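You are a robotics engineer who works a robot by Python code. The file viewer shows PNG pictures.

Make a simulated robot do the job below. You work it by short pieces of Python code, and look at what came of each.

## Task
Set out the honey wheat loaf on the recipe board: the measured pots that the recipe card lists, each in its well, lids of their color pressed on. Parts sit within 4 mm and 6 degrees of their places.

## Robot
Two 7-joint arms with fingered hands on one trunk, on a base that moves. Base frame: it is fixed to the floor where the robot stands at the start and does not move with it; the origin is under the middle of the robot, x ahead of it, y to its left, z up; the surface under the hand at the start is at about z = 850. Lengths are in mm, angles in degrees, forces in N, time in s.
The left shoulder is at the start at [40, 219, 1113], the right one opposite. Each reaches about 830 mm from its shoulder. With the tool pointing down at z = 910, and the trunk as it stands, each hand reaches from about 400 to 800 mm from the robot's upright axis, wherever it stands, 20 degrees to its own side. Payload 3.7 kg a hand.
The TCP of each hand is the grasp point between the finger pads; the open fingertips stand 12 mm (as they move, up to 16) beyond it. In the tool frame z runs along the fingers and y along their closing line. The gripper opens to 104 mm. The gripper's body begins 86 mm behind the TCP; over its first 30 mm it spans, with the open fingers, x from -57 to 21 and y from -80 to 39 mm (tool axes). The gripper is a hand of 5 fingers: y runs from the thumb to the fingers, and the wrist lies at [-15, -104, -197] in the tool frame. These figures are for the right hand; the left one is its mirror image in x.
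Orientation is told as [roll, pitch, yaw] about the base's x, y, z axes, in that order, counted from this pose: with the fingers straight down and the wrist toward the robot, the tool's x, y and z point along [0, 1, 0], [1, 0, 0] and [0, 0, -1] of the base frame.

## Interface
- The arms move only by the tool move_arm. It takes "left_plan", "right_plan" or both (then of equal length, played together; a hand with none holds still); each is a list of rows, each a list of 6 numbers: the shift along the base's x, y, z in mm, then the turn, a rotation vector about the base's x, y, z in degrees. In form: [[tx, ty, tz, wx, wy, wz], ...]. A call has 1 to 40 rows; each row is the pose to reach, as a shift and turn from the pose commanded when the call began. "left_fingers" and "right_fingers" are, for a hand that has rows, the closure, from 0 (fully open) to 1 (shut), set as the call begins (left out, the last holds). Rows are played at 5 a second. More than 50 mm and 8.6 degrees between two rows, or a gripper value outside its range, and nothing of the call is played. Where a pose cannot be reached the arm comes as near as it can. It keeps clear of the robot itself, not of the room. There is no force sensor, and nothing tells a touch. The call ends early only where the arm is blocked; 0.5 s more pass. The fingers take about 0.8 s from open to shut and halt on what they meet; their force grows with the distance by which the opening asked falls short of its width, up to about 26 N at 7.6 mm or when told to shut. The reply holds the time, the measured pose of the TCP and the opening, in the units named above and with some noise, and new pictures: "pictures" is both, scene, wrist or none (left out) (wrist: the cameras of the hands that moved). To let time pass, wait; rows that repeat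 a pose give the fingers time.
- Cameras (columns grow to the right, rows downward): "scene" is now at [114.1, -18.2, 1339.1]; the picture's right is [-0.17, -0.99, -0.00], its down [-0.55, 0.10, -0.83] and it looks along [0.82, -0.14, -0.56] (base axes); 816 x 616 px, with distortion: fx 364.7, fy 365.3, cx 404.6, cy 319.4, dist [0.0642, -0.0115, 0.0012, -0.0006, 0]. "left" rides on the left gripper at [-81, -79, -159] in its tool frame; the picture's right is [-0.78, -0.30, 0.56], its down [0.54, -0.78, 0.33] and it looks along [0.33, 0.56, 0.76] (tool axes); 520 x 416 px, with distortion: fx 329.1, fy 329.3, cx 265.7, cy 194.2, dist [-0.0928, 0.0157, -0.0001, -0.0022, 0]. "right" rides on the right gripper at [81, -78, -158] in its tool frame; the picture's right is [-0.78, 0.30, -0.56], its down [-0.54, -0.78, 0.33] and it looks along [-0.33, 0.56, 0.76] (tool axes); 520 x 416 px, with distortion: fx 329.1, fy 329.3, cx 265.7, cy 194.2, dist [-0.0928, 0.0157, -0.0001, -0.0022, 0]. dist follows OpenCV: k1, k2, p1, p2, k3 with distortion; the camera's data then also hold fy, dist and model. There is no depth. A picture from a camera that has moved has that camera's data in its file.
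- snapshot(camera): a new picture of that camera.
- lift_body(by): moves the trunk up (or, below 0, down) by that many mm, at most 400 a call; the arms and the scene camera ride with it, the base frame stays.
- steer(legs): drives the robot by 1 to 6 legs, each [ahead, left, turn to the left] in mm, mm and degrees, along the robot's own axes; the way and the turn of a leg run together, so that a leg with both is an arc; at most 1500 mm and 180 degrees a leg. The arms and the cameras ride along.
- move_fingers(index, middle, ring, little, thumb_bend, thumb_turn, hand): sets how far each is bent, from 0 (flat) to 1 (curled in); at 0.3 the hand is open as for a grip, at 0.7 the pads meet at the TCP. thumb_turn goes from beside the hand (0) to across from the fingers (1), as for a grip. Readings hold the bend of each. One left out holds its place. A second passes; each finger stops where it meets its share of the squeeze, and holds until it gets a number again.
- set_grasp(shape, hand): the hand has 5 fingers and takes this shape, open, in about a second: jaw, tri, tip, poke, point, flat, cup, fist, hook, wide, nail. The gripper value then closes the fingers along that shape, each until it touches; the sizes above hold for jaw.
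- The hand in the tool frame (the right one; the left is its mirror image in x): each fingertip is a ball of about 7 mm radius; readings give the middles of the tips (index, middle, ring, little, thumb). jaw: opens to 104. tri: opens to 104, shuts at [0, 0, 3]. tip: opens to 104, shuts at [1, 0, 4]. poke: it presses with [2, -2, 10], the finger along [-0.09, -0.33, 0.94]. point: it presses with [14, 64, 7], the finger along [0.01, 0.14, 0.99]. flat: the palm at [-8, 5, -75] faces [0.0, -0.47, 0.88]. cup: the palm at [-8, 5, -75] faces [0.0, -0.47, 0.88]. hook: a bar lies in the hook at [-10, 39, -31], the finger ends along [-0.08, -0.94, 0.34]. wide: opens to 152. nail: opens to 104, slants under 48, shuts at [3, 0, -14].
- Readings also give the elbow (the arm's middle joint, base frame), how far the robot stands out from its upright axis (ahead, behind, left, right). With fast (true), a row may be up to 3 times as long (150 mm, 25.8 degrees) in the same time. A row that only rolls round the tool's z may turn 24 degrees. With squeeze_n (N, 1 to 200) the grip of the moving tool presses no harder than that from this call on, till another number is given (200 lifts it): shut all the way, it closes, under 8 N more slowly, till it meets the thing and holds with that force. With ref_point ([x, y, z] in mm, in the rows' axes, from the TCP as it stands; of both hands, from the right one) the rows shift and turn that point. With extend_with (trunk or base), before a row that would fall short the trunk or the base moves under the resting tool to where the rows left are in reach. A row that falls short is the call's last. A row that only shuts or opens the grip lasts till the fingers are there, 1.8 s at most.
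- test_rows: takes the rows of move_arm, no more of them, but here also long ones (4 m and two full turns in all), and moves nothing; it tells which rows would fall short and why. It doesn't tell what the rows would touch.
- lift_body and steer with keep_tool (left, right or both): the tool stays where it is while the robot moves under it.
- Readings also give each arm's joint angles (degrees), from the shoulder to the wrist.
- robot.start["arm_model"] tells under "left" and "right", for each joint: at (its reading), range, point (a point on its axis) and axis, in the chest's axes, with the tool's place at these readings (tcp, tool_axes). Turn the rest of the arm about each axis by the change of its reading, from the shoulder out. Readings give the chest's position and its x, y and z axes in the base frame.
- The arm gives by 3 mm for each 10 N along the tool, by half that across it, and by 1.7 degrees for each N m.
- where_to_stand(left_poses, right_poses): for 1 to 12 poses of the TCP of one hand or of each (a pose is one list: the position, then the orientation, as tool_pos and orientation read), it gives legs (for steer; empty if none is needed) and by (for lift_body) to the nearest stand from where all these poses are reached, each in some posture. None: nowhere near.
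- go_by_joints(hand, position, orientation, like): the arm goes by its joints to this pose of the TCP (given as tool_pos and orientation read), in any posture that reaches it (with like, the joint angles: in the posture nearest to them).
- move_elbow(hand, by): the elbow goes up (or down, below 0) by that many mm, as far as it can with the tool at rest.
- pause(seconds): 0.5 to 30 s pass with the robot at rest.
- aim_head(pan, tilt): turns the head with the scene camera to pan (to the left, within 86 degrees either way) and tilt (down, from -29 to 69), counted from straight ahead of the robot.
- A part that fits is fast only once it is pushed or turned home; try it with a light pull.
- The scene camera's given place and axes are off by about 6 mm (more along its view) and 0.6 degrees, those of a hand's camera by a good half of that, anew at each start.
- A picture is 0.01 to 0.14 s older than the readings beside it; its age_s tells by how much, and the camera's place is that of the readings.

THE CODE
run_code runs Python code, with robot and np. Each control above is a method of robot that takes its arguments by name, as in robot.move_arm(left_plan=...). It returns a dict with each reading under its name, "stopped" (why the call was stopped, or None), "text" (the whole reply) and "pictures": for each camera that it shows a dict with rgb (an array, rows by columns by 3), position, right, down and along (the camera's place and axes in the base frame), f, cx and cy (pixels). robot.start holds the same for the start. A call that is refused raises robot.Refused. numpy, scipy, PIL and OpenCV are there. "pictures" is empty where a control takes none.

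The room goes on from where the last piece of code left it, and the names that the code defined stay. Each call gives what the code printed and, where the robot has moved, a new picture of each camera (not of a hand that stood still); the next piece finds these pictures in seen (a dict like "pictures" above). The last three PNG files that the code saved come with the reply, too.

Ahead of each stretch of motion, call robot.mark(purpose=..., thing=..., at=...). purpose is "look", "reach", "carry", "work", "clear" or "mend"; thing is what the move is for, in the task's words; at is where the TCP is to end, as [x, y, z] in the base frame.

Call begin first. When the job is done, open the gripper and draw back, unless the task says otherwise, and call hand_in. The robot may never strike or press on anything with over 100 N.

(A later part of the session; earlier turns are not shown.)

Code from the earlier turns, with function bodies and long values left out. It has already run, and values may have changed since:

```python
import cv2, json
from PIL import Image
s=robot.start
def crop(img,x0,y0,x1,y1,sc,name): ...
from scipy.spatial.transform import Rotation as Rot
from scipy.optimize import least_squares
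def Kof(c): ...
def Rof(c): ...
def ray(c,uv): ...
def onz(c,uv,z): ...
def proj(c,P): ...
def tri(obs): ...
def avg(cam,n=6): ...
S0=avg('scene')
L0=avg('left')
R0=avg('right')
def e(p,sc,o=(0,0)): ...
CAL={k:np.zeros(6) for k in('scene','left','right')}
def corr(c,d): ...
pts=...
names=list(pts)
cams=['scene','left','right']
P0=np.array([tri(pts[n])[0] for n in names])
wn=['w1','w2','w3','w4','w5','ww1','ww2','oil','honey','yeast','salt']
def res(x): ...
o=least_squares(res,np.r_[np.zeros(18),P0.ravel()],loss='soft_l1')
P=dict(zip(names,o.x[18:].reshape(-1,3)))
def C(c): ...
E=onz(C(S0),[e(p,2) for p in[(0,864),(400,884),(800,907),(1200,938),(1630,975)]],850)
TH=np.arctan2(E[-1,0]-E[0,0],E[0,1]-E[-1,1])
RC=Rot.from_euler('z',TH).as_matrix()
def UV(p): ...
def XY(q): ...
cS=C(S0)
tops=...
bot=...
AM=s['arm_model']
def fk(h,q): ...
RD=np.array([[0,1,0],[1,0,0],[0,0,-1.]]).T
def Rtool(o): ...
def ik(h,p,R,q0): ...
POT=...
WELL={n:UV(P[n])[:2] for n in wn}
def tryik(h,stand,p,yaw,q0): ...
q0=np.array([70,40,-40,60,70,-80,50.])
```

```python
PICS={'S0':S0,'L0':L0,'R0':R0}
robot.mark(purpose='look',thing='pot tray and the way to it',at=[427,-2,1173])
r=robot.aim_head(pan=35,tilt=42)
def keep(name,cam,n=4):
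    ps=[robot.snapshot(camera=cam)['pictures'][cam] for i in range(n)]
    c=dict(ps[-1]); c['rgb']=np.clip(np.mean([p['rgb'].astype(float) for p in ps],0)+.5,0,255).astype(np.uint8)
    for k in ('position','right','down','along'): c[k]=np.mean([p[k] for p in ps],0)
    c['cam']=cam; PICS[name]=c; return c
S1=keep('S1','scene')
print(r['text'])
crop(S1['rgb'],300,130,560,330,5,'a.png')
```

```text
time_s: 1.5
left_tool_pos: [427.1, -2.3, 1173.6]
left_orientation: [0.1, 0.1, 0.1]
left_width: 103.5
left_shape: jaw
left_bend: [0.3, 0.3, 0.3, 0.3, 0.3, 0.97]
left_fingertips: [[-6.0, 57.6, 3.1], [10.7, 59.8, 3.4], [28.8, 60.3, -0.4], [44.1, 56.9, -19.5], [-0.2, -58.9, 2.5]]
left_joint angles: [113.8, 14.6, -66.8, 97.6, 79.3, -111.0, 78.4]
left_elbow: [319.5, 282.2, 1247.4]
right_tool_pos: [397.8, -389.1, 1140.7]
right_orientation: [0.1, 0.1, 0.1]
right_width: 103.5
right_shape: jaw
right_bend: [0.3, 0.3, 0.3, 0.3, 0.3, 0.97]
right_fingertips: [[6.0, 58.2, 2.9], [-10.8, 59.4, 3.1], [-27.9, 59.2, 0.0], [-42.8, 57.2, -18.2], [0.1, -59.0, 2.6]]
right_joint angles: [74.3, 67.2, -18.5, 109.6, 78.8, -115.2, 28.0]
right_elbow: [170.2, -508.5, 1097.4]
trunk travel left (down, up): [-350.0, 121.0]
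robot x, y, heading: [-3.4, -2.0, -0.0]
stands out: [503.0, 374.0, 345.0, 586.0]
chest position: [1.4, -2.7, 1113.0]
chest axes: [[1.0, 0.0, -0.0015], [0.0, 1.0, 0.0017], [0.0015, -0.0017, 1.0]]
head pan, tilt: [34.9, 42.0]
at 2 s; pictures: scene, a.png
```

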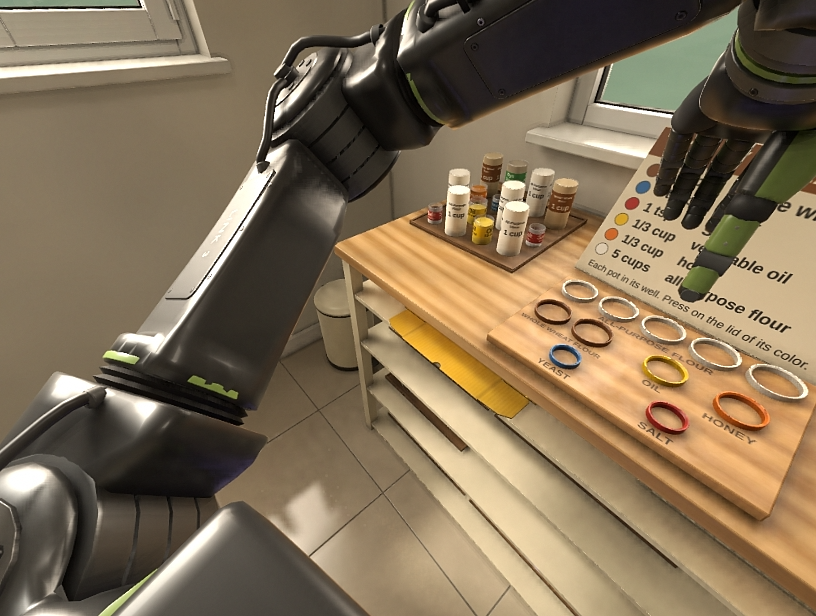

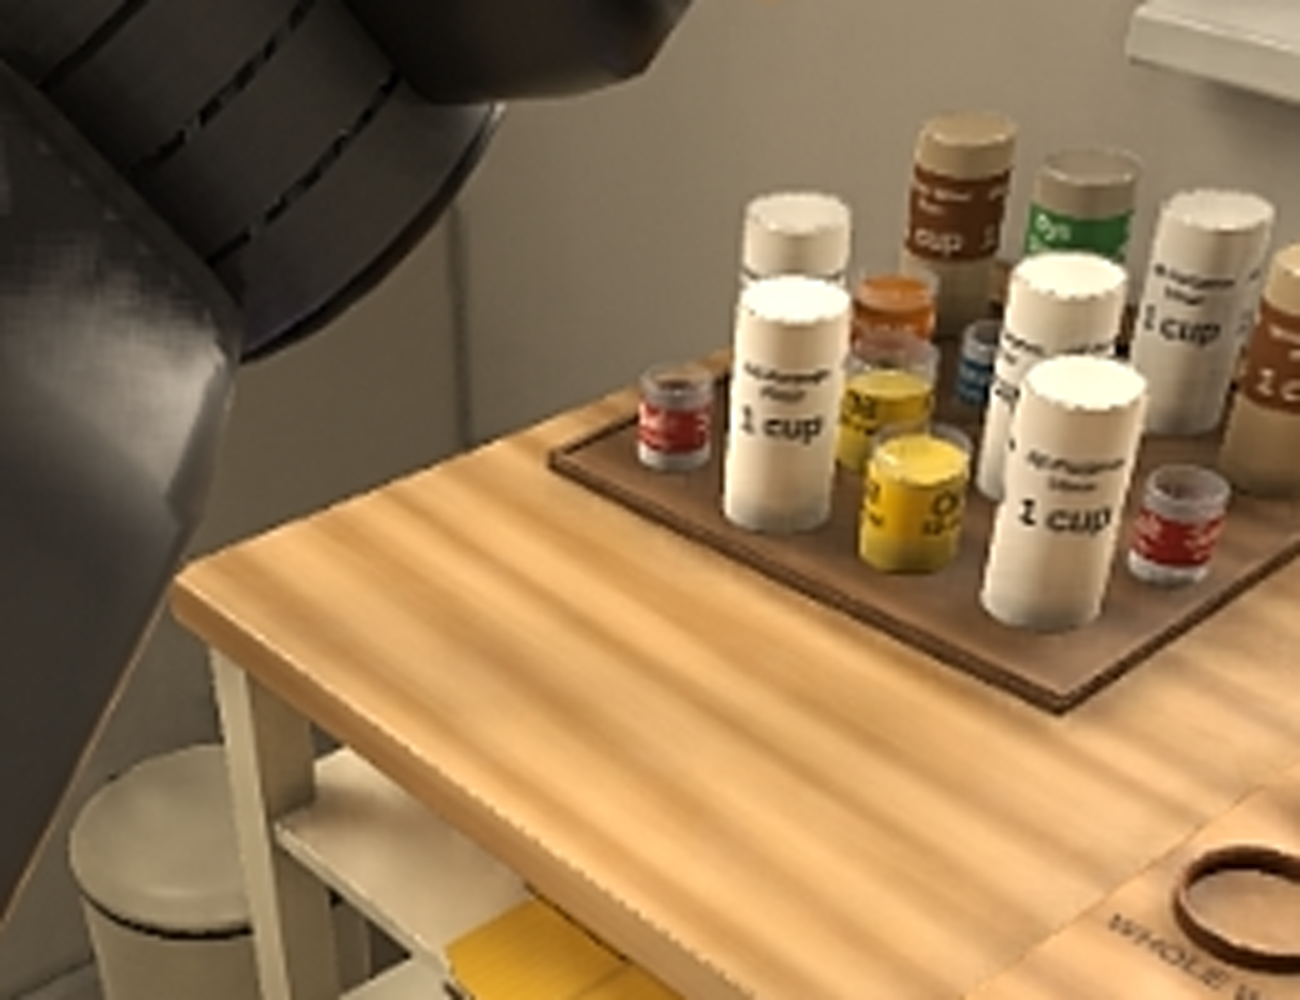

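```python
print('leg foot',UV(onz(C(S1),(370,428),0)),'corner',UV(onz(C(S1),(334.5,244),850)))
def leg_to(r,u,v,phi):
    x,y,h=r['robot x, y, heading']; t=XY([u,v,0])[:2]; H=phi+np.degrees(TH); dh=H-h
    a=np.radians(h+dh/2); d=t-[x,y]
    l=np.array([np.cos(a)*d[0]+np.sin(a)*d[1],-np.sin(a)*d[0]+np.cos(a)*d[1]])/np.sinc(dh/360)
    return [float(l[0]),float(l[1]),float(dh)]
lg=leg_to(r,163,395,-35);print(lg)
robot.mark(purpose='reach',thing='measured pots on the tray',at=XY([513,150,1243]).round().tolist())
r=robot.steer(legs=[lg]); print(r['stopped'],r['robot x, y, heading'],UV(list(r['robot x, y, heading'][:2])+[0]))
S2=keep('S2','scene');L2=keep('L2','left')
r=robot.lift_body(by=70)
print(r['text'])
S3=keep('S3','scene');L3=keep('L3','left')
```

```text
leg foot [483.3 800.9   0. ] corner [468.2 822.  850. ]
[97.46503149425405, 434.18464738457607, -50.06234635233115]
None [270.9, 342.5, -51.4] [172.6 401.1   0. ]
time_s: 6.2
left_tool_pos: [538.7, 11.5, 1243.0]
left_orientation: [0.1, 0.0, -51.3]
left_width: 103.5
left_shape: jaw
left_bend: [0.3, 0.3, 0.3, 0.3, 0.3, 0.97]
left_fingertips: [[-6.0, 57.6, 3.1], [10.7, 59.8, 3.4], [28.8, 60.3, -0.4], [44.1, 56.9, -19.5], [-0.2, -58.9, 2.5]]
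left_joint angles: [113.8, 14.7, -66.8, 97.8, 79.3, -111.0, 78.5]
left_elbow: [691.1, 274.0, 1317.2]
right_tool_pos: [217.7, -207.5, 1210.8]
right_orientation: [0.2, 0.1, -51.4]
right_width: 103.5
right_shape: jaw
right_bend: [0.3, 0.3, 0.3, 0.3, 0.3, 0.97]
right_fingertips: [[6.0, 58.2, 2.9], [-10.8, 59.4, 3.1], [-27.9, 59.2, 0.0], [-42.8, 57.2, -18.2], [0.1, -59.0, 2.6]]
right_joint angles: [74.0, 67.2, -18.1, 109.9, 78.9, -115.4, 28.2]
right_elbow: [-19.9, -104.4, 1163.7]
trunk travel left (down, up): [-420.0, 51.0]
robot x, y, heading: [271.0, 342.5, -51.4]
stands out: [503.0, 329.0, 346.0, 586.0]
chest position: [273.2, 341.7, 1182.3]
chest axes: [[0.6231, -0.7821, -0.0019], [0.7821, 0.6231, 0.0017], [-0.0002, -0.0026, 1.0]]
head pan, tilt: [34.9, 42.0]
at 6 s; pictures: scene, right, left
```

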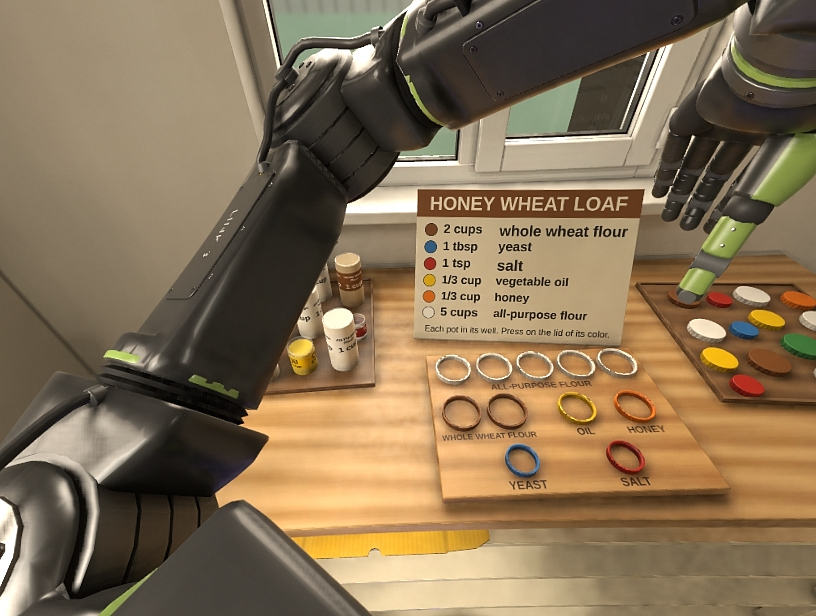

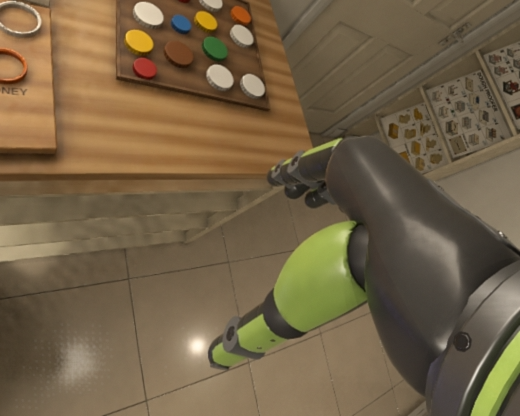

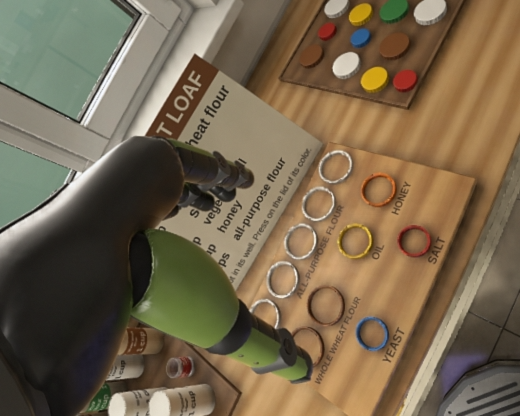

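```python
from scipy.special import ndtr
from scipy.ndimage import map_coordinates, gaussian_filter
R3=keep('R3','right')
# everything below in the counter frame (u,v,z)
def CU(c,d=None):
    c2=corr(c,CAL[c['cam']] if d is None else d)
    for k in('position','right','down','along'): c2[k]=UV(c2[k])
    return c2
def roi(cu,ctr,rad,z0,z1,pad=4):
    t=np.linspace(0,2*np.pi,24)
    q=np.vstack([proj(cu,np.c_[ctr[0]+rad*np.cos(t),ctr[1]+rad*np.sin(t),np.full(24,z)]) for z in(z0,z1)])
    H,W=cu['rgb'].shape[:2]
    x0,y0=np.floor(q.min(0)-pad).astype(int);x1,y1=np.ceil(q.max(0)+pad).astype(int)
    return max(x0,0),max(y0,0),min(x1,W),min(y1,H),(q.min()>=0 and q[:,0].max()<W and q[:,1].max()<H)
def soft(d,sig):
    gy,gx=np.gradient(d); g=np.maximum(np.hypot(gx,gy),1e-3)
    return ndtr(-d/g/sig)
class Patch:
    def __init__(s,cu,ctr,rad,z0,z1,mask=None,sig=None):
        x0,y0,x1,y1,s.ok=roi(cu,ctr,rad+3,z0,z1); s.box=(x0,y0,x1,y1)
        X,Y=np.meshgrid(np.arange(x0,x1),np.arange(y0,y1)); s.sh=X.shape
        d=ray(cu,np.c_[X.ravel(),Y.ravel()]); s.sl=(d[:,:2]/d[:,2:]).reshape(*X.shape,2); s.p=np.array(cu['position'])
        s.I=cu['rgb'][y0:y1,x0:x1].astype(float); s.sig=sig or (0.55 if cu['cam']=='scene' else 0.8)
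        s.x=(X-X.mean())/X.shape[1]; s.y=(Y-Y.mean())/X.shape[0]
        s.w=(s.seg(ctr,z0,z1)<rad+6)
        if mask is not None: s.w&=mask[y0:y1,x0:x1]
    def at(s,z): return s.p[:2]+s.sl*(z-s.p[2])
    def rr(s,ctr,z): return np.linalg.norm(s.at(z)-ctr,axis=2)
    def seg(s,ctr,z0,z1):
        a=s.at(z0)-ctr;b=s.at(z1)-ctr;d=b-a;t=np.clip(-(a*d).sum(2)/np.maximum((d*d).sum(2),1e-9),0,1)
        return np.linalg.norm(a+d*t[...,None],axis=2)
    def solve(s,B):
        A=np.stack([b[s.w] for b in B],1); I=s.I[s.w]
        co=np.linalg.solve(A.T@A+1e-3*np.eye(A.shape[1]),A.T@I); return (I-A@co).ravel()
    def ring(s,ctr,Ro,Ri,z0,z1):
        rt=s.rr(ctr,z1);rb=s.rr(ctr,z0)
        ot=soft(rt-Ro,s.sig);it=soft(rt-Ri,s.sig);ib=soft(rb-Ri,s.sig);si=soft(s.seg(ctr,z0,z1)-Ro,s.sig)
        regs=[ot-it,si-ot,it*(1-ib)]; bg=1-si+it*ib; sh=bg*np.exp(-np.abs(rb-(Ro+Ri)/2)/5)
        B=[]
        for g in regs+[bg,sh]: B+=[g,g*s.x,g*s.y]
        return s.solve(B)
    def lid(s,ctr,R,z0,z1):
        rt=s.rr(ctr,z1);rb=s.rr(ctr,z0)
        ot=soft(rt-R,s.sig);si=soft(s.seg(ctr,z0,z1)-R,s.sig); bg=1-si; sh=bg*np.exp(-np.abs(rb-R)/5)
        B=[]
        for g in [ot,si-ot,bg,sh]: B+=[g,g*s.x,g*s.y]
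        return s.solve(B)
wcls={n:('big' if n[0]=='w' else 'mid' if n in('oil','honey') else 'small') for n in wn}
RING={'big':[33,28.5],'mid':[30,25.5],'small':[26,21.5]}; ZB,ZR=874,886
def draw(cu,items,box,sc,name=None):
    x0,y0,x1,y1=box
    im=cv2.resize(cu['rgb'][y0:y1,x0:x1],None,fx=sc,fy=sc,interpolation=cv2.INTER_CUBIC).copy()
    for pts3,col in items:
        q=(proj(cu,pts3)-[x0,y0]+.5)*sc-.5
        for p in q:
            if np.abs(p).max()<1e4: cv2.circle(im,(int(round(p[0]*16)),int(round(p[1]*16))),16,col,-1,cv2.LINE_AA,4)
    if name: Image.fromarray(im).save(name)
    return im
def circ(c,r,z,n=40):
    t=np.linspace(0,2*np.pi,n,endpoint=False); return np.c_[c[0]+r*np.cos(t),c[1]+r*np.sin(t),np.full(n,z)]
for nm,f,box,sc in(('S3','a.png',(410,330,690,500),4),('L3','b.png',(230,130,460,380),4),('S1','c.png',(500,260,816,460),4)):
    cu=CU(PICS[nm]); draw(cu,[(circ(WELL[n],RING[wcls[n]][0],ZR),(0,255,0)) for n in wn],box,sc,f)
```

```text
at 6 s; pictures: a.png, b.png, c.png
```

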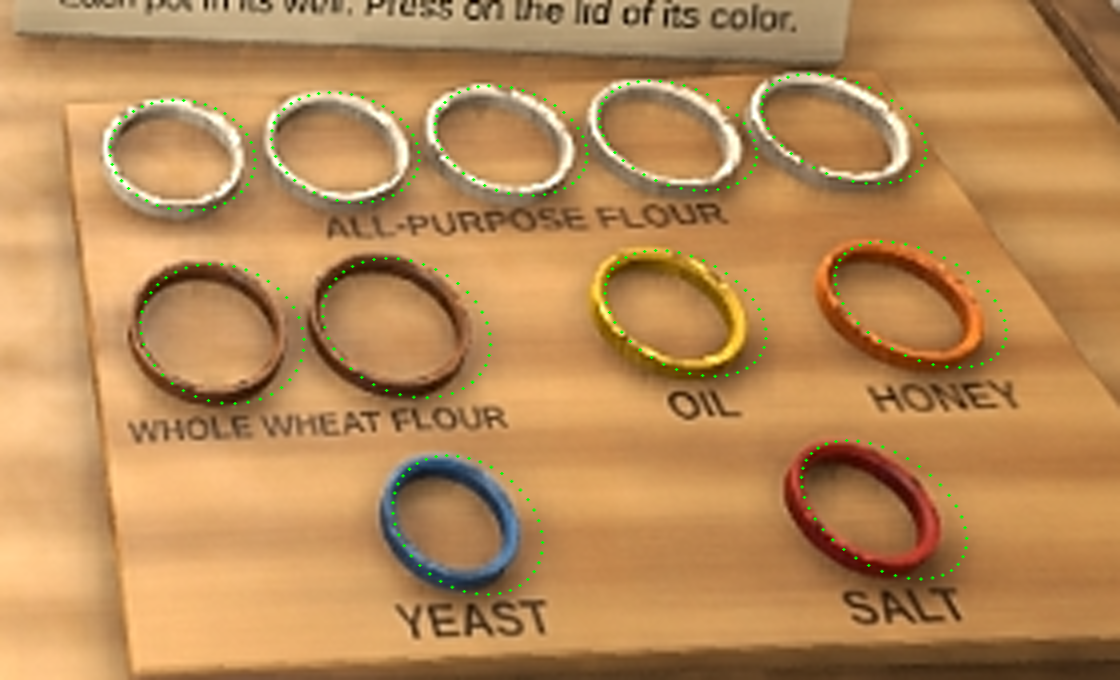

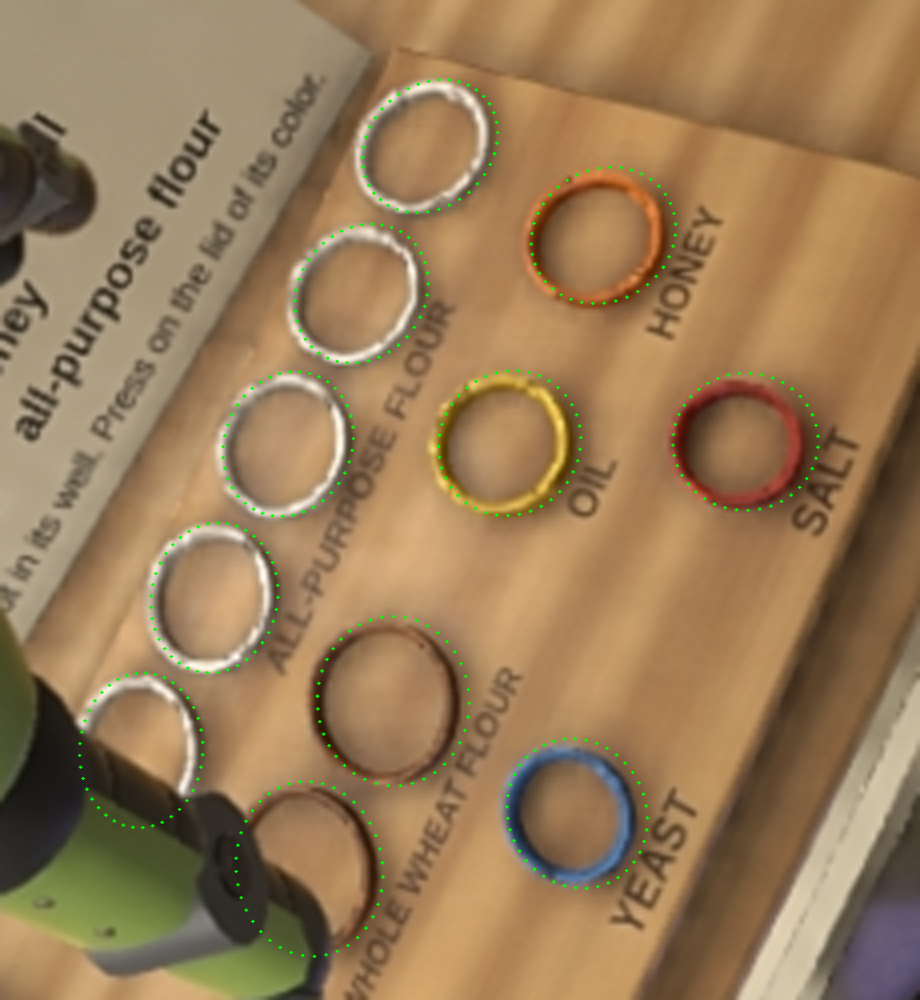

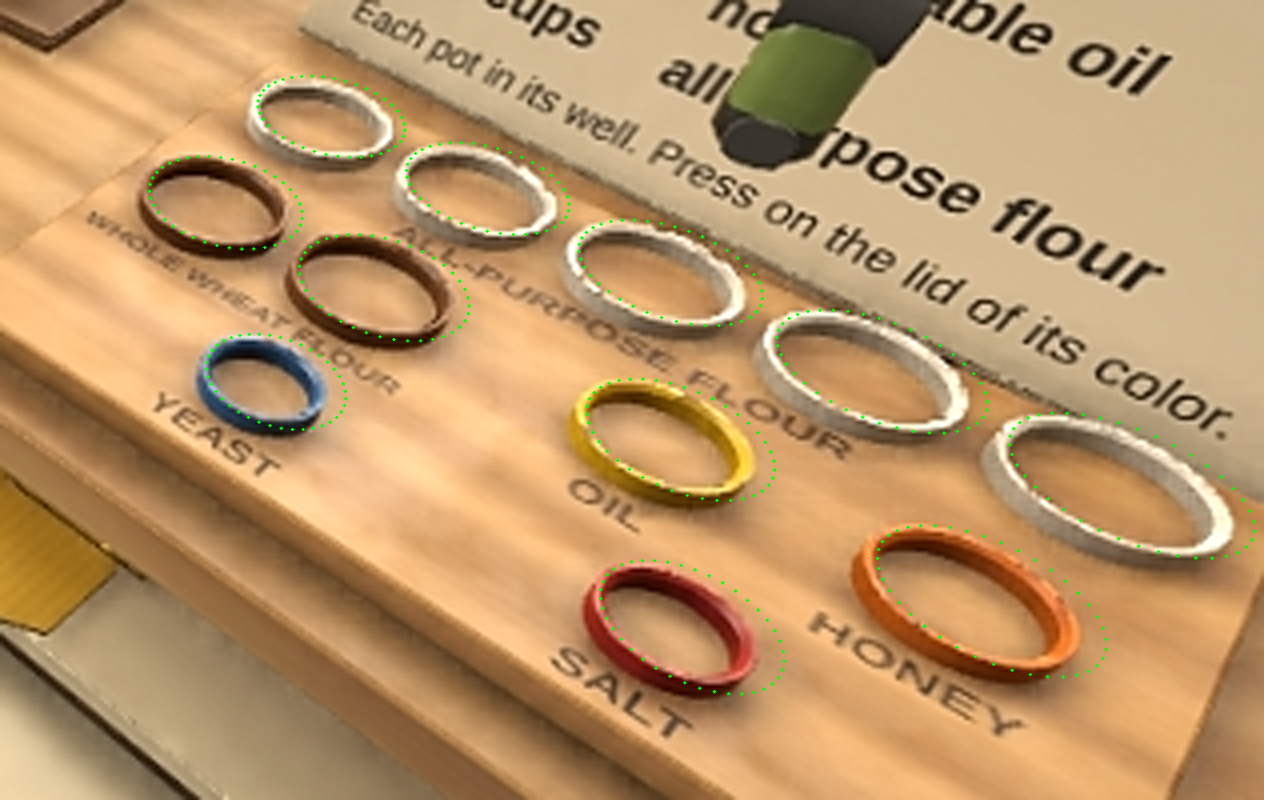

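```python
import time
def fit_ring(cu,n,c0=None,search=0,mask=None,free=False):
    Ro,Ri=RING[wcls[n]]; c=np.array(WELL[n] if c0 is None else c0,float)
    if search:
        pa=Patch(cu,c,Ro+search*.7,ZB,ZR,mask); g=np.arange(-search,search+.1,2.)
        sc_=[(np.sum(pa.ring(c+[a,b],Ro,Ri,ZB,ZR)**2),a,b) for a in g for b in g]
        _,a,b=min(sc_); c=c+[a,b]
    for it in range(2):
        pa=Patch(cu,c,Ro,ZB,ZR,mask); c1=c.copy()
        o=least_squares(lambda x:pa.ring(c1+x-10,Ro,Ri,ZB,ZR),[10.,10.],diff_step=.01,loss='soft_l1',f_scale=12,max_nfev=15); c=c1+o.x-10
    return c,np.sqrt(np.mean(o.fun**2)),pa.ok
RING={'big':[32,28],'mid':[28.5,24.5],'small':[23.5,19.5]}; ZB,ZR=872,881
VIS={'S0':[n for n in wn if n!='w2'],'S1':wn,'S2':wn,'S3':wn,'L0':[n for n in wn if n not in('w1','ww1')],'L2':['w5','w4','w3','w2','ww2','oil','honey','yeast','salt'],'L3':['w5','w4','w3','w2','ww2','oil','honey','yeast','salt'],'R0':['w4','w5','honey']}
t=time.time(); FIT={}
for nm in VIS:
    cu=CU(PICS[nm]); out=[]
    for n in VIS[nm]:
        c,rm,ok=fit_ring(cu,n,search=8); FIT[nm,n]=c; out.append(f"{n}:{(c-WELL[n]).round(1)}/{rm:.0f}")
    print(nm,' '.join(out))
print(time.time()-t)
# ring dimensions
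for cl in RING:
  for cam in 'SL':
    ps=[(Patch(CU(PICS[nm]),c,RING[cl][0],ZB,ZR),c) for (nm,n),c in FIT.items() if wcls[n]==cl and nm[0]==cam and n[:2]!='ww'][:12]
    o=least_squares(lambda x:np.concatenate([pa.ring(c,x[0],x[1],876.5-x[2]/2,876.5+x[2]/2) for pa,c in ps]),RING[cl]+[9],diff_step=.003,loss='soft_l1',f_scale=12,max_nfev=12)
    print(cl,cam,o.x.round(2).tolist())
```

```text
S0 w1:[6.3 2.4]/19 w3:[5.4 1.5]/21 w4:[6.5 1. ]/22 w5:[5.7 0.4]/18 ww1:[7.5 4.2]/18 ww2:[8.6 3.6]/16 oil:[6.2 1.5]/17 honey:[6.  0.7]/16 yeast:[5.8 2.7]/19 salt:[5.2 1.1]/21
S1 w1:[1.7 4.6]/18 w2:[1.4 3.7]/20 w3:[1.3 4. ]/19 w4:[2.2 3.9]/21 w5:[2. 3.]/17 ww1:[3.3 6.5]/17 ww2:[4.5 5.9]/16 oil:[2.5 4.3]/17 honey:[2.3 3.9]/16 yeast:[2.2 5.1]/20 salt:[1.6 3.8]/20
S2 w1:[5.7 3.3]/19 w2:[5.6 2.6]/20 w3:[5.1 3.3]/19 w4:[6.2 3.3]/21 w5:[5.6 2.3]/21 ww1:[6.9 4.8]/17 ww2:[8.  4.3]/13 oil:[6. 3.]/17 honey:[5.9 2.5]/15 yeast:[5.5 3.7]/16 salt:[5.1 2.1]/16
S3 w1:[5.4 3.1]/20 w2:[4.9 2.3]/19 w3:[4.8 2.5]/19 w4:[5.9 2.6]/19 w5:[5.2 1.8]/21 ww1:[6.5 4.5]/17 ww2:[7.4 4.1]/14 oil:[5.7 2.3]/17 honey:[5.2 2.2]/15 yeast:[5.  3.3]/15 salt:[4.4 1.9]/15
L0 w2:[3.4 2. ]/14 w3:[3.4 1.9]/14 w4:[4.6 0.9]/14 w5:[ 4.2 -0.3]/15 ww2:[5.1 3.8]/11 oil:[3.6 1.4]/13 honey:[3.5 0.2]/13 yeast:[2.3 2.4]/12 salt:[1.8 0.3]/15
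L2 w5:[ 6.5 -0.2]/14 w4:[7.1 1. ]/14 w3:[5.9 1.8]/14 w2:[5.3 2.2]/15 ww2:[6.5 4.2]/11 oil:[5.6 1.8]/12 honey:[5.5 0.2]/11 yeast:[3.5 3.1]/13 salt:[2.7 0.1]/12
L3 w5:[ 7.3 -0.1]/14 w4:[7.1 1.5]/15 w3:[5.5 2.4]/15 w2:[5.7 2.6]/16 ww2:[6.8 4.5]/10 oil:[5.7 1.5]/12 honey:[5.7 0.3]/12 yeast:[3.6 3.5]/13 salt:[2.9 0.7]/13
R0 w4:[4.2 2.8]/16 w5:[4.  1.8]/14 honey:[3.5 2.4]/12
25.07078504562378
big S [32.23, 28.21, 9.3]
big L [32.43, 28.88, 9.42]
mid S [28.2, 24.46, 8.83]
mid L [28.81, 25.35, 11.09]
small S [23.1, 19.4, 9.5]
small L [22.93, 20.32, 15.72]
at 6 s; pictures: none, as the robot has not moved
```

```python
OBS={}  # (picture, point) -> pixel
for (nm,n),c in FIT.items(): OBS[nm,n]=proj(CU(PICS[nm]),[c[0],c[1],876.5])[0]
cu=CU(S0)
lp={'Lbr_b':(219,153),'Lred_b':(373,164),'Lw_b':(531,158),'Lor':(735,183),'Lw_l':(231,267),'Lblue':(398,277),'Lyel_b':(530,246),'Lw_r':(777,269),'Lyel_f':(206,372),'Lbr_f':(420,395),'Lgreen':(622,349),'Lred_f':(255,470),'Lw_f':(700,473),'Lw_fr':(955,497)}
ZL0,ZL1=856,867
LID={n:onz(cu,e(p,5,(500,270)),ZL1)[:2] for n,p in lp.items()}
lcls={n:('small' if n[1:4] in('red','blu') else 'mid' if n[1:3] in('ye','or') else 'big') for n in LID}
LR={'big':29.5,'mid':26,'small':21}
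def fit_lid(cu,n,c0=None,search=0,mask=None):
    R=LR[lcls[n]]; c=np.array(LID[n] if c0 is None else c0,float)
    if search:
        pa=Patch(cu,c,R+search*.7,ZL0,ZL1,mask); g=np.arange(-search,search+.1,3.)
        _,a,b=min([(np.sum(pa.lid(c+[a,b],R,ZL0,ZL1)**2),a,b) for a in g for b in g]); c=c+[a,b]
    for it in range(2):
        pa=Patch(cu,c,R,ZL0,ZL1,mask); c1=c.copy()
        o=least_squares(lambda x:pa.lid(c1+x-10,R,ZL0,ZL1),[10.,10.],diff_step=.01,loss='soft_l1',f_scale=12,max_nfev=15); c=c1+o.x-10
    return c,np.sqrt(np.mean(o.fun**2)),pa.ok
good=[n for n in LID if 'br' not in n]
VL={'S0':good,'S3':['Lred_b','Lw_b','Lw_l','Lblue','Lyel_b','Lyel_f','Lred_f'],'L3':['Lred_b','Lw_l','Lblue','Lyel_b','Lyel_f','Lred_f'],'R0':['Lw_l','Lyel_f','Lred_f','Lw_f','Lgreen'],'R3':['Lw_l','Lblue','Lyel_b','Lyel_f','Lred_f','Lw_f','Lw_fr','Lgreen','Lw_r','Lor']}
FL={}
for nm in VL:
    cu=CU(PICS[nm]); out=[]
    for n in VL[nm]:
        c,rm,ok=fit_lid(cu,n,search=9); FL[nm,n]=c; out.append(f"{n}:{(c-LID[n]).round(1)}/{rm:.0f}")
        if ok: OBS[nm,n]=proj(cu,[c[0],c[1],ZL1-3])[0]
    print(nm,' '.join(out))
for cl in LR:
  for cam in 'SLR':
    ps=[(Patch(CU(PICS[nm]),c,LR[cl],ZL0,ZL1),c) for (nm,n),c in FL.items() if lcls[n]==cl and nm[0]==cam][:8]
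    o=least_squares(lambda x:np.concatenate([pa.lid(c,x[0],ZL1-x[1],ZL1) for pa,c in ps]),[LR[cl],11],diff_step=.003,loss='soft_l1',f_scale=12,max_nfev=12)
    print(cl,cam,o.x.round(2).tolist())
PT={}
def BA(verbose=True,sp=(0.02,0.3)):
    nms=sorted({k[0] for k in OBS}); cnt={}
    for k in OBS: cnt[k[1]]=cnt.get(k[1],0)+1
    pn=sorted(n for n in cnt if cnt[n]>1)
    P0=np.array([tri([(CU(PICS[k[0]]),OBS[k]) for k in OBS if k[1]==n])[0] for n in pn])
    idx={nm:[(pn.index(k[1]),OBS[k]) for k in OBS if k[0]==nm and k[1] in pn] for nm in nms}
    nms=[n for n in nms if idx[n]]
    I={nm:(np.array([a for a,b in idx[nm]]),np.array([b for a,b in idx[nm]])) for nm in nms}
    iw=[i for i,n in enumerate(pn) if n in wn]; il=[i for i,n in enumerate(pn) if n in LID]
    def rs(x,parts=False):
        D=x[:18].reshape(3,6); Q=x[18:18+6*len(nms)].reshape(-1,6); X=x[18+6*len(nms):].reshape(-1,3); r=[]
        for j,nm in enumerate(nms):
            c=PICS[nm]; r.append(((proj(CU(c,D[cams.index(c['cam'])]+Q[j]),X[I[nm][0]])-I[nm][1])/0.25).ravel())
        if parts: return r
        r.append((D/[[.35,.35,.35,3,3,5],[.2,.2,.2,2,2,3],[.2,.2,.2,2,2,3]]).ravel())
        r.append((Q/([sp[0]]*3+[sp[1]]*3)).ravel())
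        r.append((X[iw,2]-X[iw,2].mean())/.2); r.append((X[il,2]-X[il,2].mean())/.4)
        return np.concatenate(r)
    o=least_squares(rs,np.r_[np.concatenate([CAL[k] for k in cams]),np.zeros(6*len(nms)),P0.ravel()],loss='soft_l1',f_scale=2,max_nfev=20)
    sd=np.sqrt(np.diag(np.linalg.inv(o.jac.T@o.jac)))
    for i,k in enumerate(cams):
        CAL[k]=o.x[6*i:6*i+6]; print(k,CAL[k].round(2).tolist(),'+-',sd[6*i:6*i+6].round(2).tolist())
    PT.update(dict(zip(pn,o.x[18+6*len(nms):].reshape(-1,3))))
    print({nm:round(float(np.sqrt(np.mean(r**2))*.25),2) for nm,r in zip(nms,rs(o.x,True))})
    if verbose:
        for n in pn: print(n,PT[n],end='; ')
    return o,nms
BA();
```

```text
S0 Lred_b:[ 0.2 -0.5]/6 Lw_b:[ 0.1 -0.5]/15 Lor:[-1.9  0.4]/24 Lw_l:[ 1.1 -0.6]/13 Lblue:[ 1.2 -0.6]/7 Lyel_b:[ 1.1 -1.3]/13 Lw_r:[-0.4 -0.8]/14 Lyel_f:[ 1.3 -0.8]/13 Lgreen:[ 0.7 -0.4]/13 Lred_f:[0.4 0.1]/13 Lw_f:[ 1.7 -1.4]/14 Lw_fr:[ 0.7 -1.3]/13
S3 Lred_b:[-1.8  0.9]/6 Lw_b:[-1.5  0.4]/12 Lw_l:[-0.8 -0.1]/12 Lblue:[-0.7  0. ]/7 Lyel_b:[-1.2 -0.5]/10 Lyel_f:[-0.6 -0.4]/11 Lred_f:[-0.6  0.5]/8
L3 Lred_b:[ 3.7 -3.6]/3 Lw_l:[ 3.6 -3.8]/11 Lblue:[ 3.6 -4.2]/4 Lyel_b:[ 4.7 -6.3]/8 Lyel_f:[ 1.9 -3.4]/9 Lred_f:[ 0.8 -1.6]/6
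R0 Lw_l:[-1.1  2. ]/8 Lyel_f:[-1.6  1.5]/6 Lred_f:[-2.3  1.7]/9 Lw_f:[-0.6  0.6]/8 Lgreen:[-1.9  1.9]/8
R3 Lw_l:[ 5.2 -1.4]/9 Lblue:[ 5.  -1.9]/4 Lyel_b:[ 5.8 -3.4]/7 Lyel_f:[ 3.6 -1.2]/8 Lred_f:[ 2.6 -0. ]/7 Lw_f:[ 4.9 -3.3]/8 Lw_fr:[ 4.  -3.4]/9 Lgreen:[ 3.6 -1.4]/4 Lw_r:[ 5.4 -4. ]/7 Lor:[ 3.9 -2.8]/11
big S [29.93, 11.45]
big L [30.49, 8.3]
big R [30.17, 9.83]
mid S [26.4, 10.3]
mid L [26.85, 8.14]
mid R [26.51, 10.67]
small S [21.1, 11.21]
small L [21.39, 10.69]
small R [21.25, 9.26]
scene [0.31, -0.32, 0.54, -0.72, 5.75, -11.53] +- [0.07, 0.08, 0.06, 0.97, 1.95, 1.62]
left [-0.05, 0.45, -0.08, 3.92, -0.28, 5.29] +- [0.09, 0.13, 0.09, 1.72, 1.02, 1.9]
right [-0.11, -0.01, -0.11, 2.82, -0.45, -7.51] +- [0.1, 0.12, 0.09, 1.65, 1.18, 2.08]
{'L0': 0.09, 'L2': 0.14, 'L3': 0.12, 'R0': 0.1, 'R3': 0.07, 'S0': 0.07, 'S1': 0.07, 'S2': 0.08, 'S3': 0.07}
Lblue [ 813.8 -309.5  864. ]; Lgreen [ 765.9 -383.3  864. ]; Lor [ 902.9 -485.4  863.9]; Lred_b [ 911.2 -325.9  863.9]; Lred_f [ 674.7 -215.7  863.7]; Lw_b [ 922.3 -402.3  864. ]; Lw_f [ 688.7 -382.2  864. ]; Lw_fr [ 682.7 -467.4  863.3]; Lw_l [ 816.2 -238.6  864.1]; Lw_r [ 832.  -472.8  863.9]; Lyel_b [ 843.4 -375.5  864.1]; Lyel_f [ 736.5 -211.3  864. ]; honey [627.5   2.7 874.2]; oil [625.5  98.1 874.2]; salt [539.6  60.2 874.3]; w1 [715.9 292.4 874.2]; w2 [717.6 216.1 874.2]; w3 [719.1 140.1 874.2]; w4 [720.9  64.  874.1]; w5 [722.2 -12.2 874.2]; ww1 [621.7 290.4 874.2]; ww2 [623.2 214.3 874.3]; yeast [537.  212.6 874.2];
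at 6 s; pictures: none, as the robot has not moved
```

```python
for n in wn: WELL[n]=PT[n][:2].copy()
ZB,ZR=869.7,878.7
for n in LID:
    LID[n]=PT[n][:2].copy() if n in PT else fit_lid(CU(S0),n,onz(CU(S0),e(lp[n],5,(500,270)),ZL1)[:2])[0]
LR={'big':30.1,'mid':26.5,'small':21.2}
def cyl_pts(cu,c,R,z0,z1,parts='tsb',n=48,zs=None):
    # points and tangents of the visible edges of an upright cylinder
    p=np.array(cu['position']); d=p[:2]-c; L=np.linalg.norm(d); a0=np.arctan2(d[1],d[0]); al=np.arccos(min(R/L,1)); Ps=[];Ts=[];K=[]
    def arc(ts,z,k):
        Ps.append(np.c_[c[0]+R*np.cos(ts),c[1]+R*np.sin(ts),np.full(len(ts),z)]);Ts.append(np.c_[-np.sin(ts),np.cos(ts),0*ts]);K.extend([k]*len(ts))
    if 't' in parts: arc(a0+np.linspace(al,2*np.pi-al,n//2),z1,'t')
    if 'n' in parts: arc(a0+np.linspace(-al,al,n//2)*.9,z1,'n')
    if 'b' in parts: arc(a0+np.linspace(-al,al,n//2)*.9,z0,'b')
    if 's' in parts:
        z=np.linspace(z0+3,z1-3,n//2) if zs is None else zs
        for sg in(1,-1):
            t=a0+sg*al; Ps.append(np.c_[np.full(len(z),c[0]+R*np.cos(t)),np.full(len(z),c[1]+R*np.sin(t)),z]);Ts.append(np.tile([0,0,1.],(len(z),1)));K.extend(['s']*len(z))
    return np.vstack(Ps),np.vstack(Ts),np.array(K)
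def find_edges(cu,Ps,Ts,w=3,mask=None):
    q=proj(cu,Ps); t=proj(cu,Ps+Ts*.3)-q; t/=np.linalg.norm(t,axis=1)[:,None]; nr=np.c_[-t[:,1],t[:,0]]
    sx=np.arange(-w-1,w+1.01,.25); im=cu['rgb'].astype(float); pr=0
    for a in(-1,0,1):
        xy=q[:,None]+sx[None,:,None]*nr[:,None]+a*t[:,None]
        pr=pr+np.stack([map_coordinates(im[...,k],[xy[...,1],xy[...,0]],order=1,mode='nearest') for k in range(3)],-1)/3
    g=np.linalg.norm(gaussian_filter(pr,(0,2,0),order=(0,1,0),mode='nearest'),axis=2)*4
    pk=np.zeros_like(g,bool); pk[:,1:-1]=(g[:,1:-1]>=g[:,:-2])&(g[:,1:-1]>g[:,2:])
    scv=np.where(pk&(np.abs(sx)<=w),np.sqrt(g)*np.exp(-.5*(sx/(w*.8))**2),0); i=np.clip(scv.argmax(1),1,len(sx)-2); k=np.arange(len(q))
    a,b,c_=g[k,i-1],g[k,i],g[k,i+1]; off=sx[i]+.25*np.clip(.5*(a-c_)/np.minimum(a-2*b+c_,-1e-9),-1,1)
    H,W=im.shape[:2]; ok=(scv.max(1)>0)&(b>5)&(q[:,0]>2)&(q[:,1]>2)&(q[:,0]<W-3)&(q[:,1]<H-3)
    if mask is not None: ok&=mask[np.clip(q[:,1].round().astype(int),0,H-1),np.clip(q[:,0].round().astype(int),0,W-1)]
    return q+off[:,None]*nr,nr,ok*np.clip(b/25,.3,1)
PH={'big':(27.,112.),'mid':(23.5,55.),'small':(18.,42.)}; ZT=856.
pcls={n:('small' if n[:4] in('salt','yeas') else 'mid' if n[:3] in('oil','hon') else 'big') for n in POT}
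POT={n:np.array(v,float) for n,v in POT.items()}
CYL={n:[POT[n],PH[pcls[n]][0],ZT,ZT+PH[pcls[n]][1]] for n in POT}
def hidden(cu,Ps,skip):
    p=np.array(cu['position']); h=np.zeros(len(Ps),bool)
    for n,(c,R,z0,z1) in CYL.items():
        if n in skip: continue
        d=Ps-p; ta=np.clip((z1+2-p[2])/d[:,2],0,1); A=p[:2]+d[:,:2]*ta[:,None]-c; B=Ps[:,:2]-c; D=B-A
        t=np.clip(-(A*D).sum(1)/np.maximum((D*D).sum(1),1e-9),0,1)
        h|=(np.linalg.norm(A+D*t[:,None],axis=1)<R+2)&(ta<1)
    return h
def fit_cyl(cus,n,free='xy',ws=(4,2.5,1.5),parts='tsb',masks=None,upd=True,skip=(),info=False):
    c,R,z0,z1=CYL[n]; v=np.array([c[0],c[1],R,z0,z1],float); ix=[{'x':0,'y':1,'r':2,'b':3,'t':4}[k] for k in free]
    for w in ws:
        E=[]
        for j,cu in enumerate(cus):
            Ps,Ts,K=cyl_pts(cu,v[:2],*v[2:],parts); q,nr,wt=find_edges(cu,Ps,Ts,w,None if masks is None else masks[j]); E.append((q,nr,wt*~hidden(cu,Ps,(n,)+tuple(skip))))
        def f(x):
            u=v.copy();u[ix]+=x
            return np.concatenate([((proj(cu,cyl_pts(cu,u[:2],*u[2:],parts)[0])-q)*nr).sum(1)*wt for cu,(q,nr,wt) in zip(cus,E)]+[x*.01])
        o=least_squares(f,np.zeros(len(ix)),loss='cauchy',f_scale=w/5); v[ix]+=o.x
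    if upd: CYL[n]=[v[:2].copy(),v[2],v[3],v[4]]
    wt=np.concatenate([x[2] for x in E]); r=o.fun[:len(wt)][wt>0]
    if info: return v,E
    return v,int((np.abs(r)<.5).sum()),len(r),round(float(np.median(np.abs(r))),2) if len(r) else None
def cyl_items(cu,ns,col=(0,255,0),parts='tnsb'):
    it=[]
    for n in ns:
        Ps=cyl_pts(cu,*CYL[n],parts)[0]; it.append((Ps[~hidden(cu,Ps,(n,))],col))
    return it
for nm,f,box,sc in(('S0','a.png',(70,220,300,360),5),('S2','b.png',(240,200,400,380),6),('L3','c.png',(60,300,260,416),6)):
    cu=CU(PICS[nm]); draw(cu,cyl_items(cu,POT),box,sc,f)
```

```text
at 6 s; pictures: a.png, b.png, c.png
```

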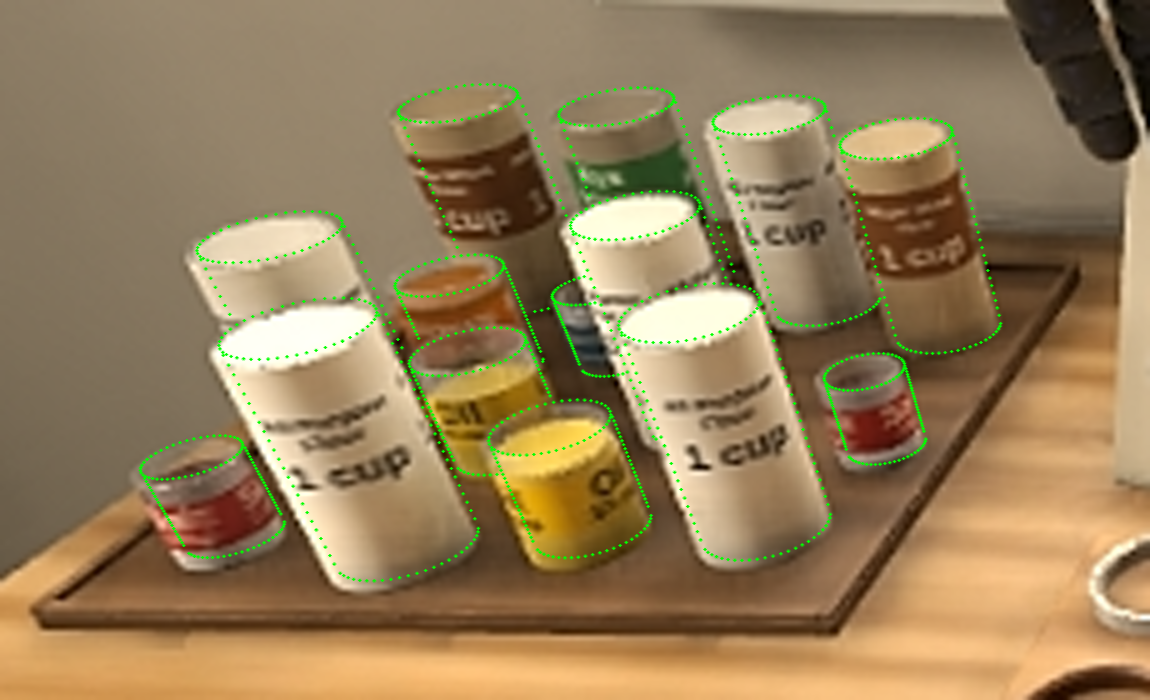

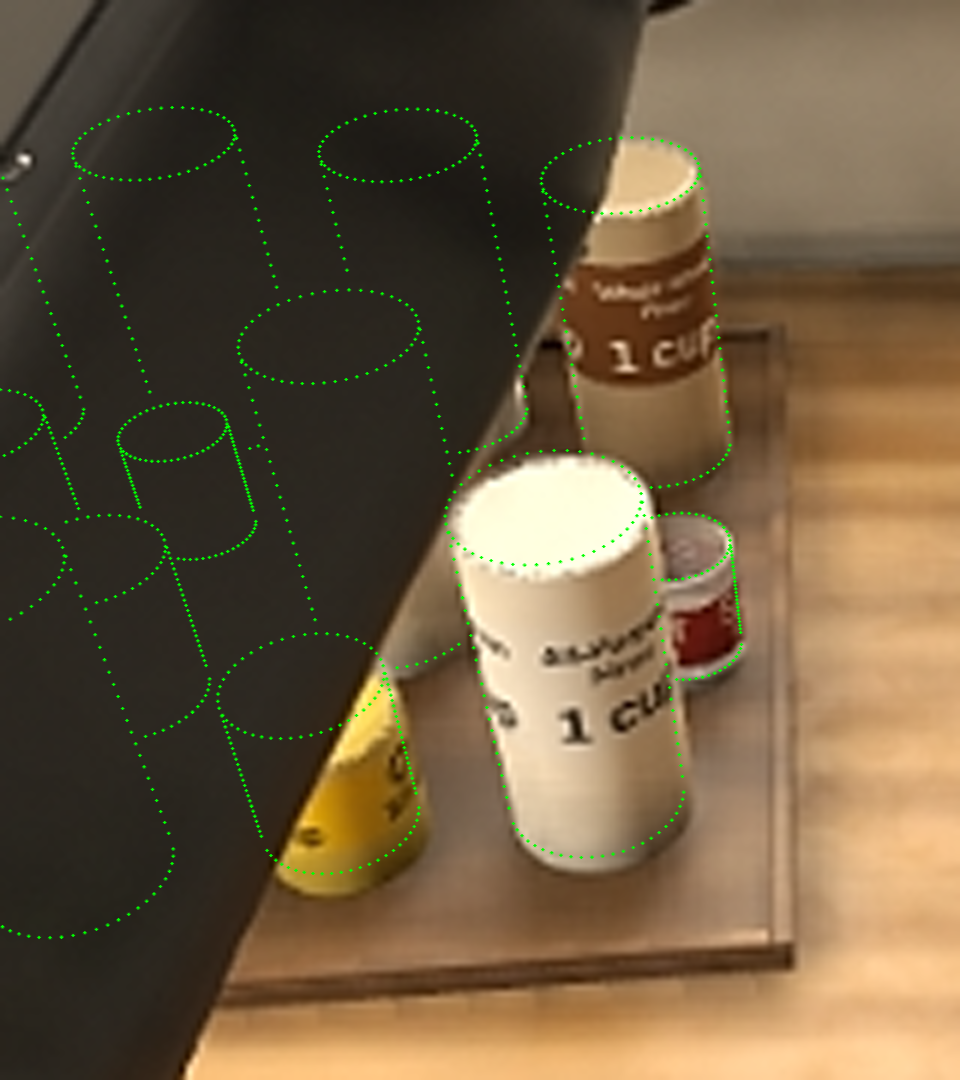

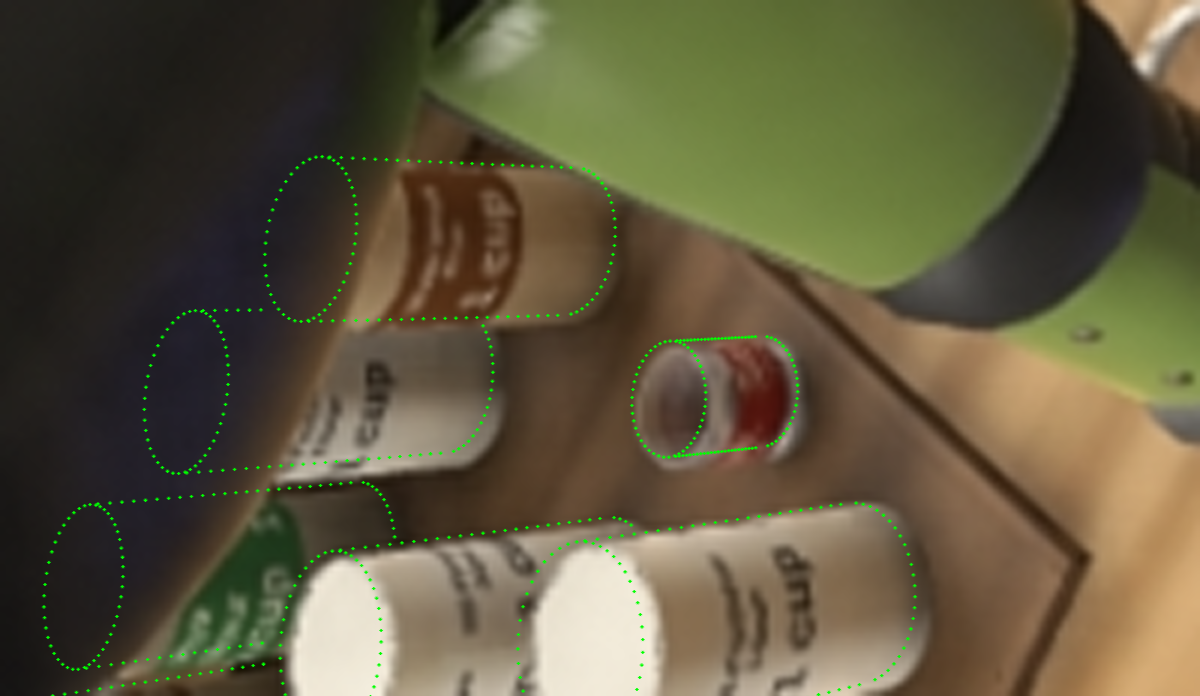

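```python
cu0,cu1,cu2,cu3,cl3=[CU(PICS[k]) for k in('S0','S1','S2','S3','L3')]
print(fit_cyl([cu0,cu1,cu2,cu3,cl3],'apFR','xyrbt'))
print(fit_cyl([cu0,cu1,cu3],'wwR','xyrbt'))
print(fit_cyl([cu0,cu1,cu3],'oilF','xyrbt'))
print(fit_cyl([cu0,cu1,cl3],'saltR','xyrbt'))
robot.mark(purpose='reach',thing='all-purpose flour pot',at=XY([765,503,950]).round().tolist())
r=robot.set_grasp(shape='tri',hand='left')
print(r['left_fingertips'],r['left_bend'],r['left_width'])
```

```text
(array([761.4, 500.2,  27.7, 858. , 969.2]), 375, 443, 0.21)
(array([953.2, 499.9,  27.4, 857.4, 970.2]), 219, 274, 0.3)
(array([751.1, 576.3,  24. , 858. , 916.3]), 271, 288, 0.17)
(array([834.5, 478.1,  16.9, 866.6, 904.2]), 188, 286, 0.29)
[[-8.7, 58.1, 2.7], [9.8, 59.7, 4.1], [25.2, -7.7, -53.3], [35.8, -9.6, -54.9], [-0.2, -58.9, 2.5]] [0.31, 0.3, 0.94, 0.92, 0.3, 0.97] 102.2
at 7 s; pictures: scene
```

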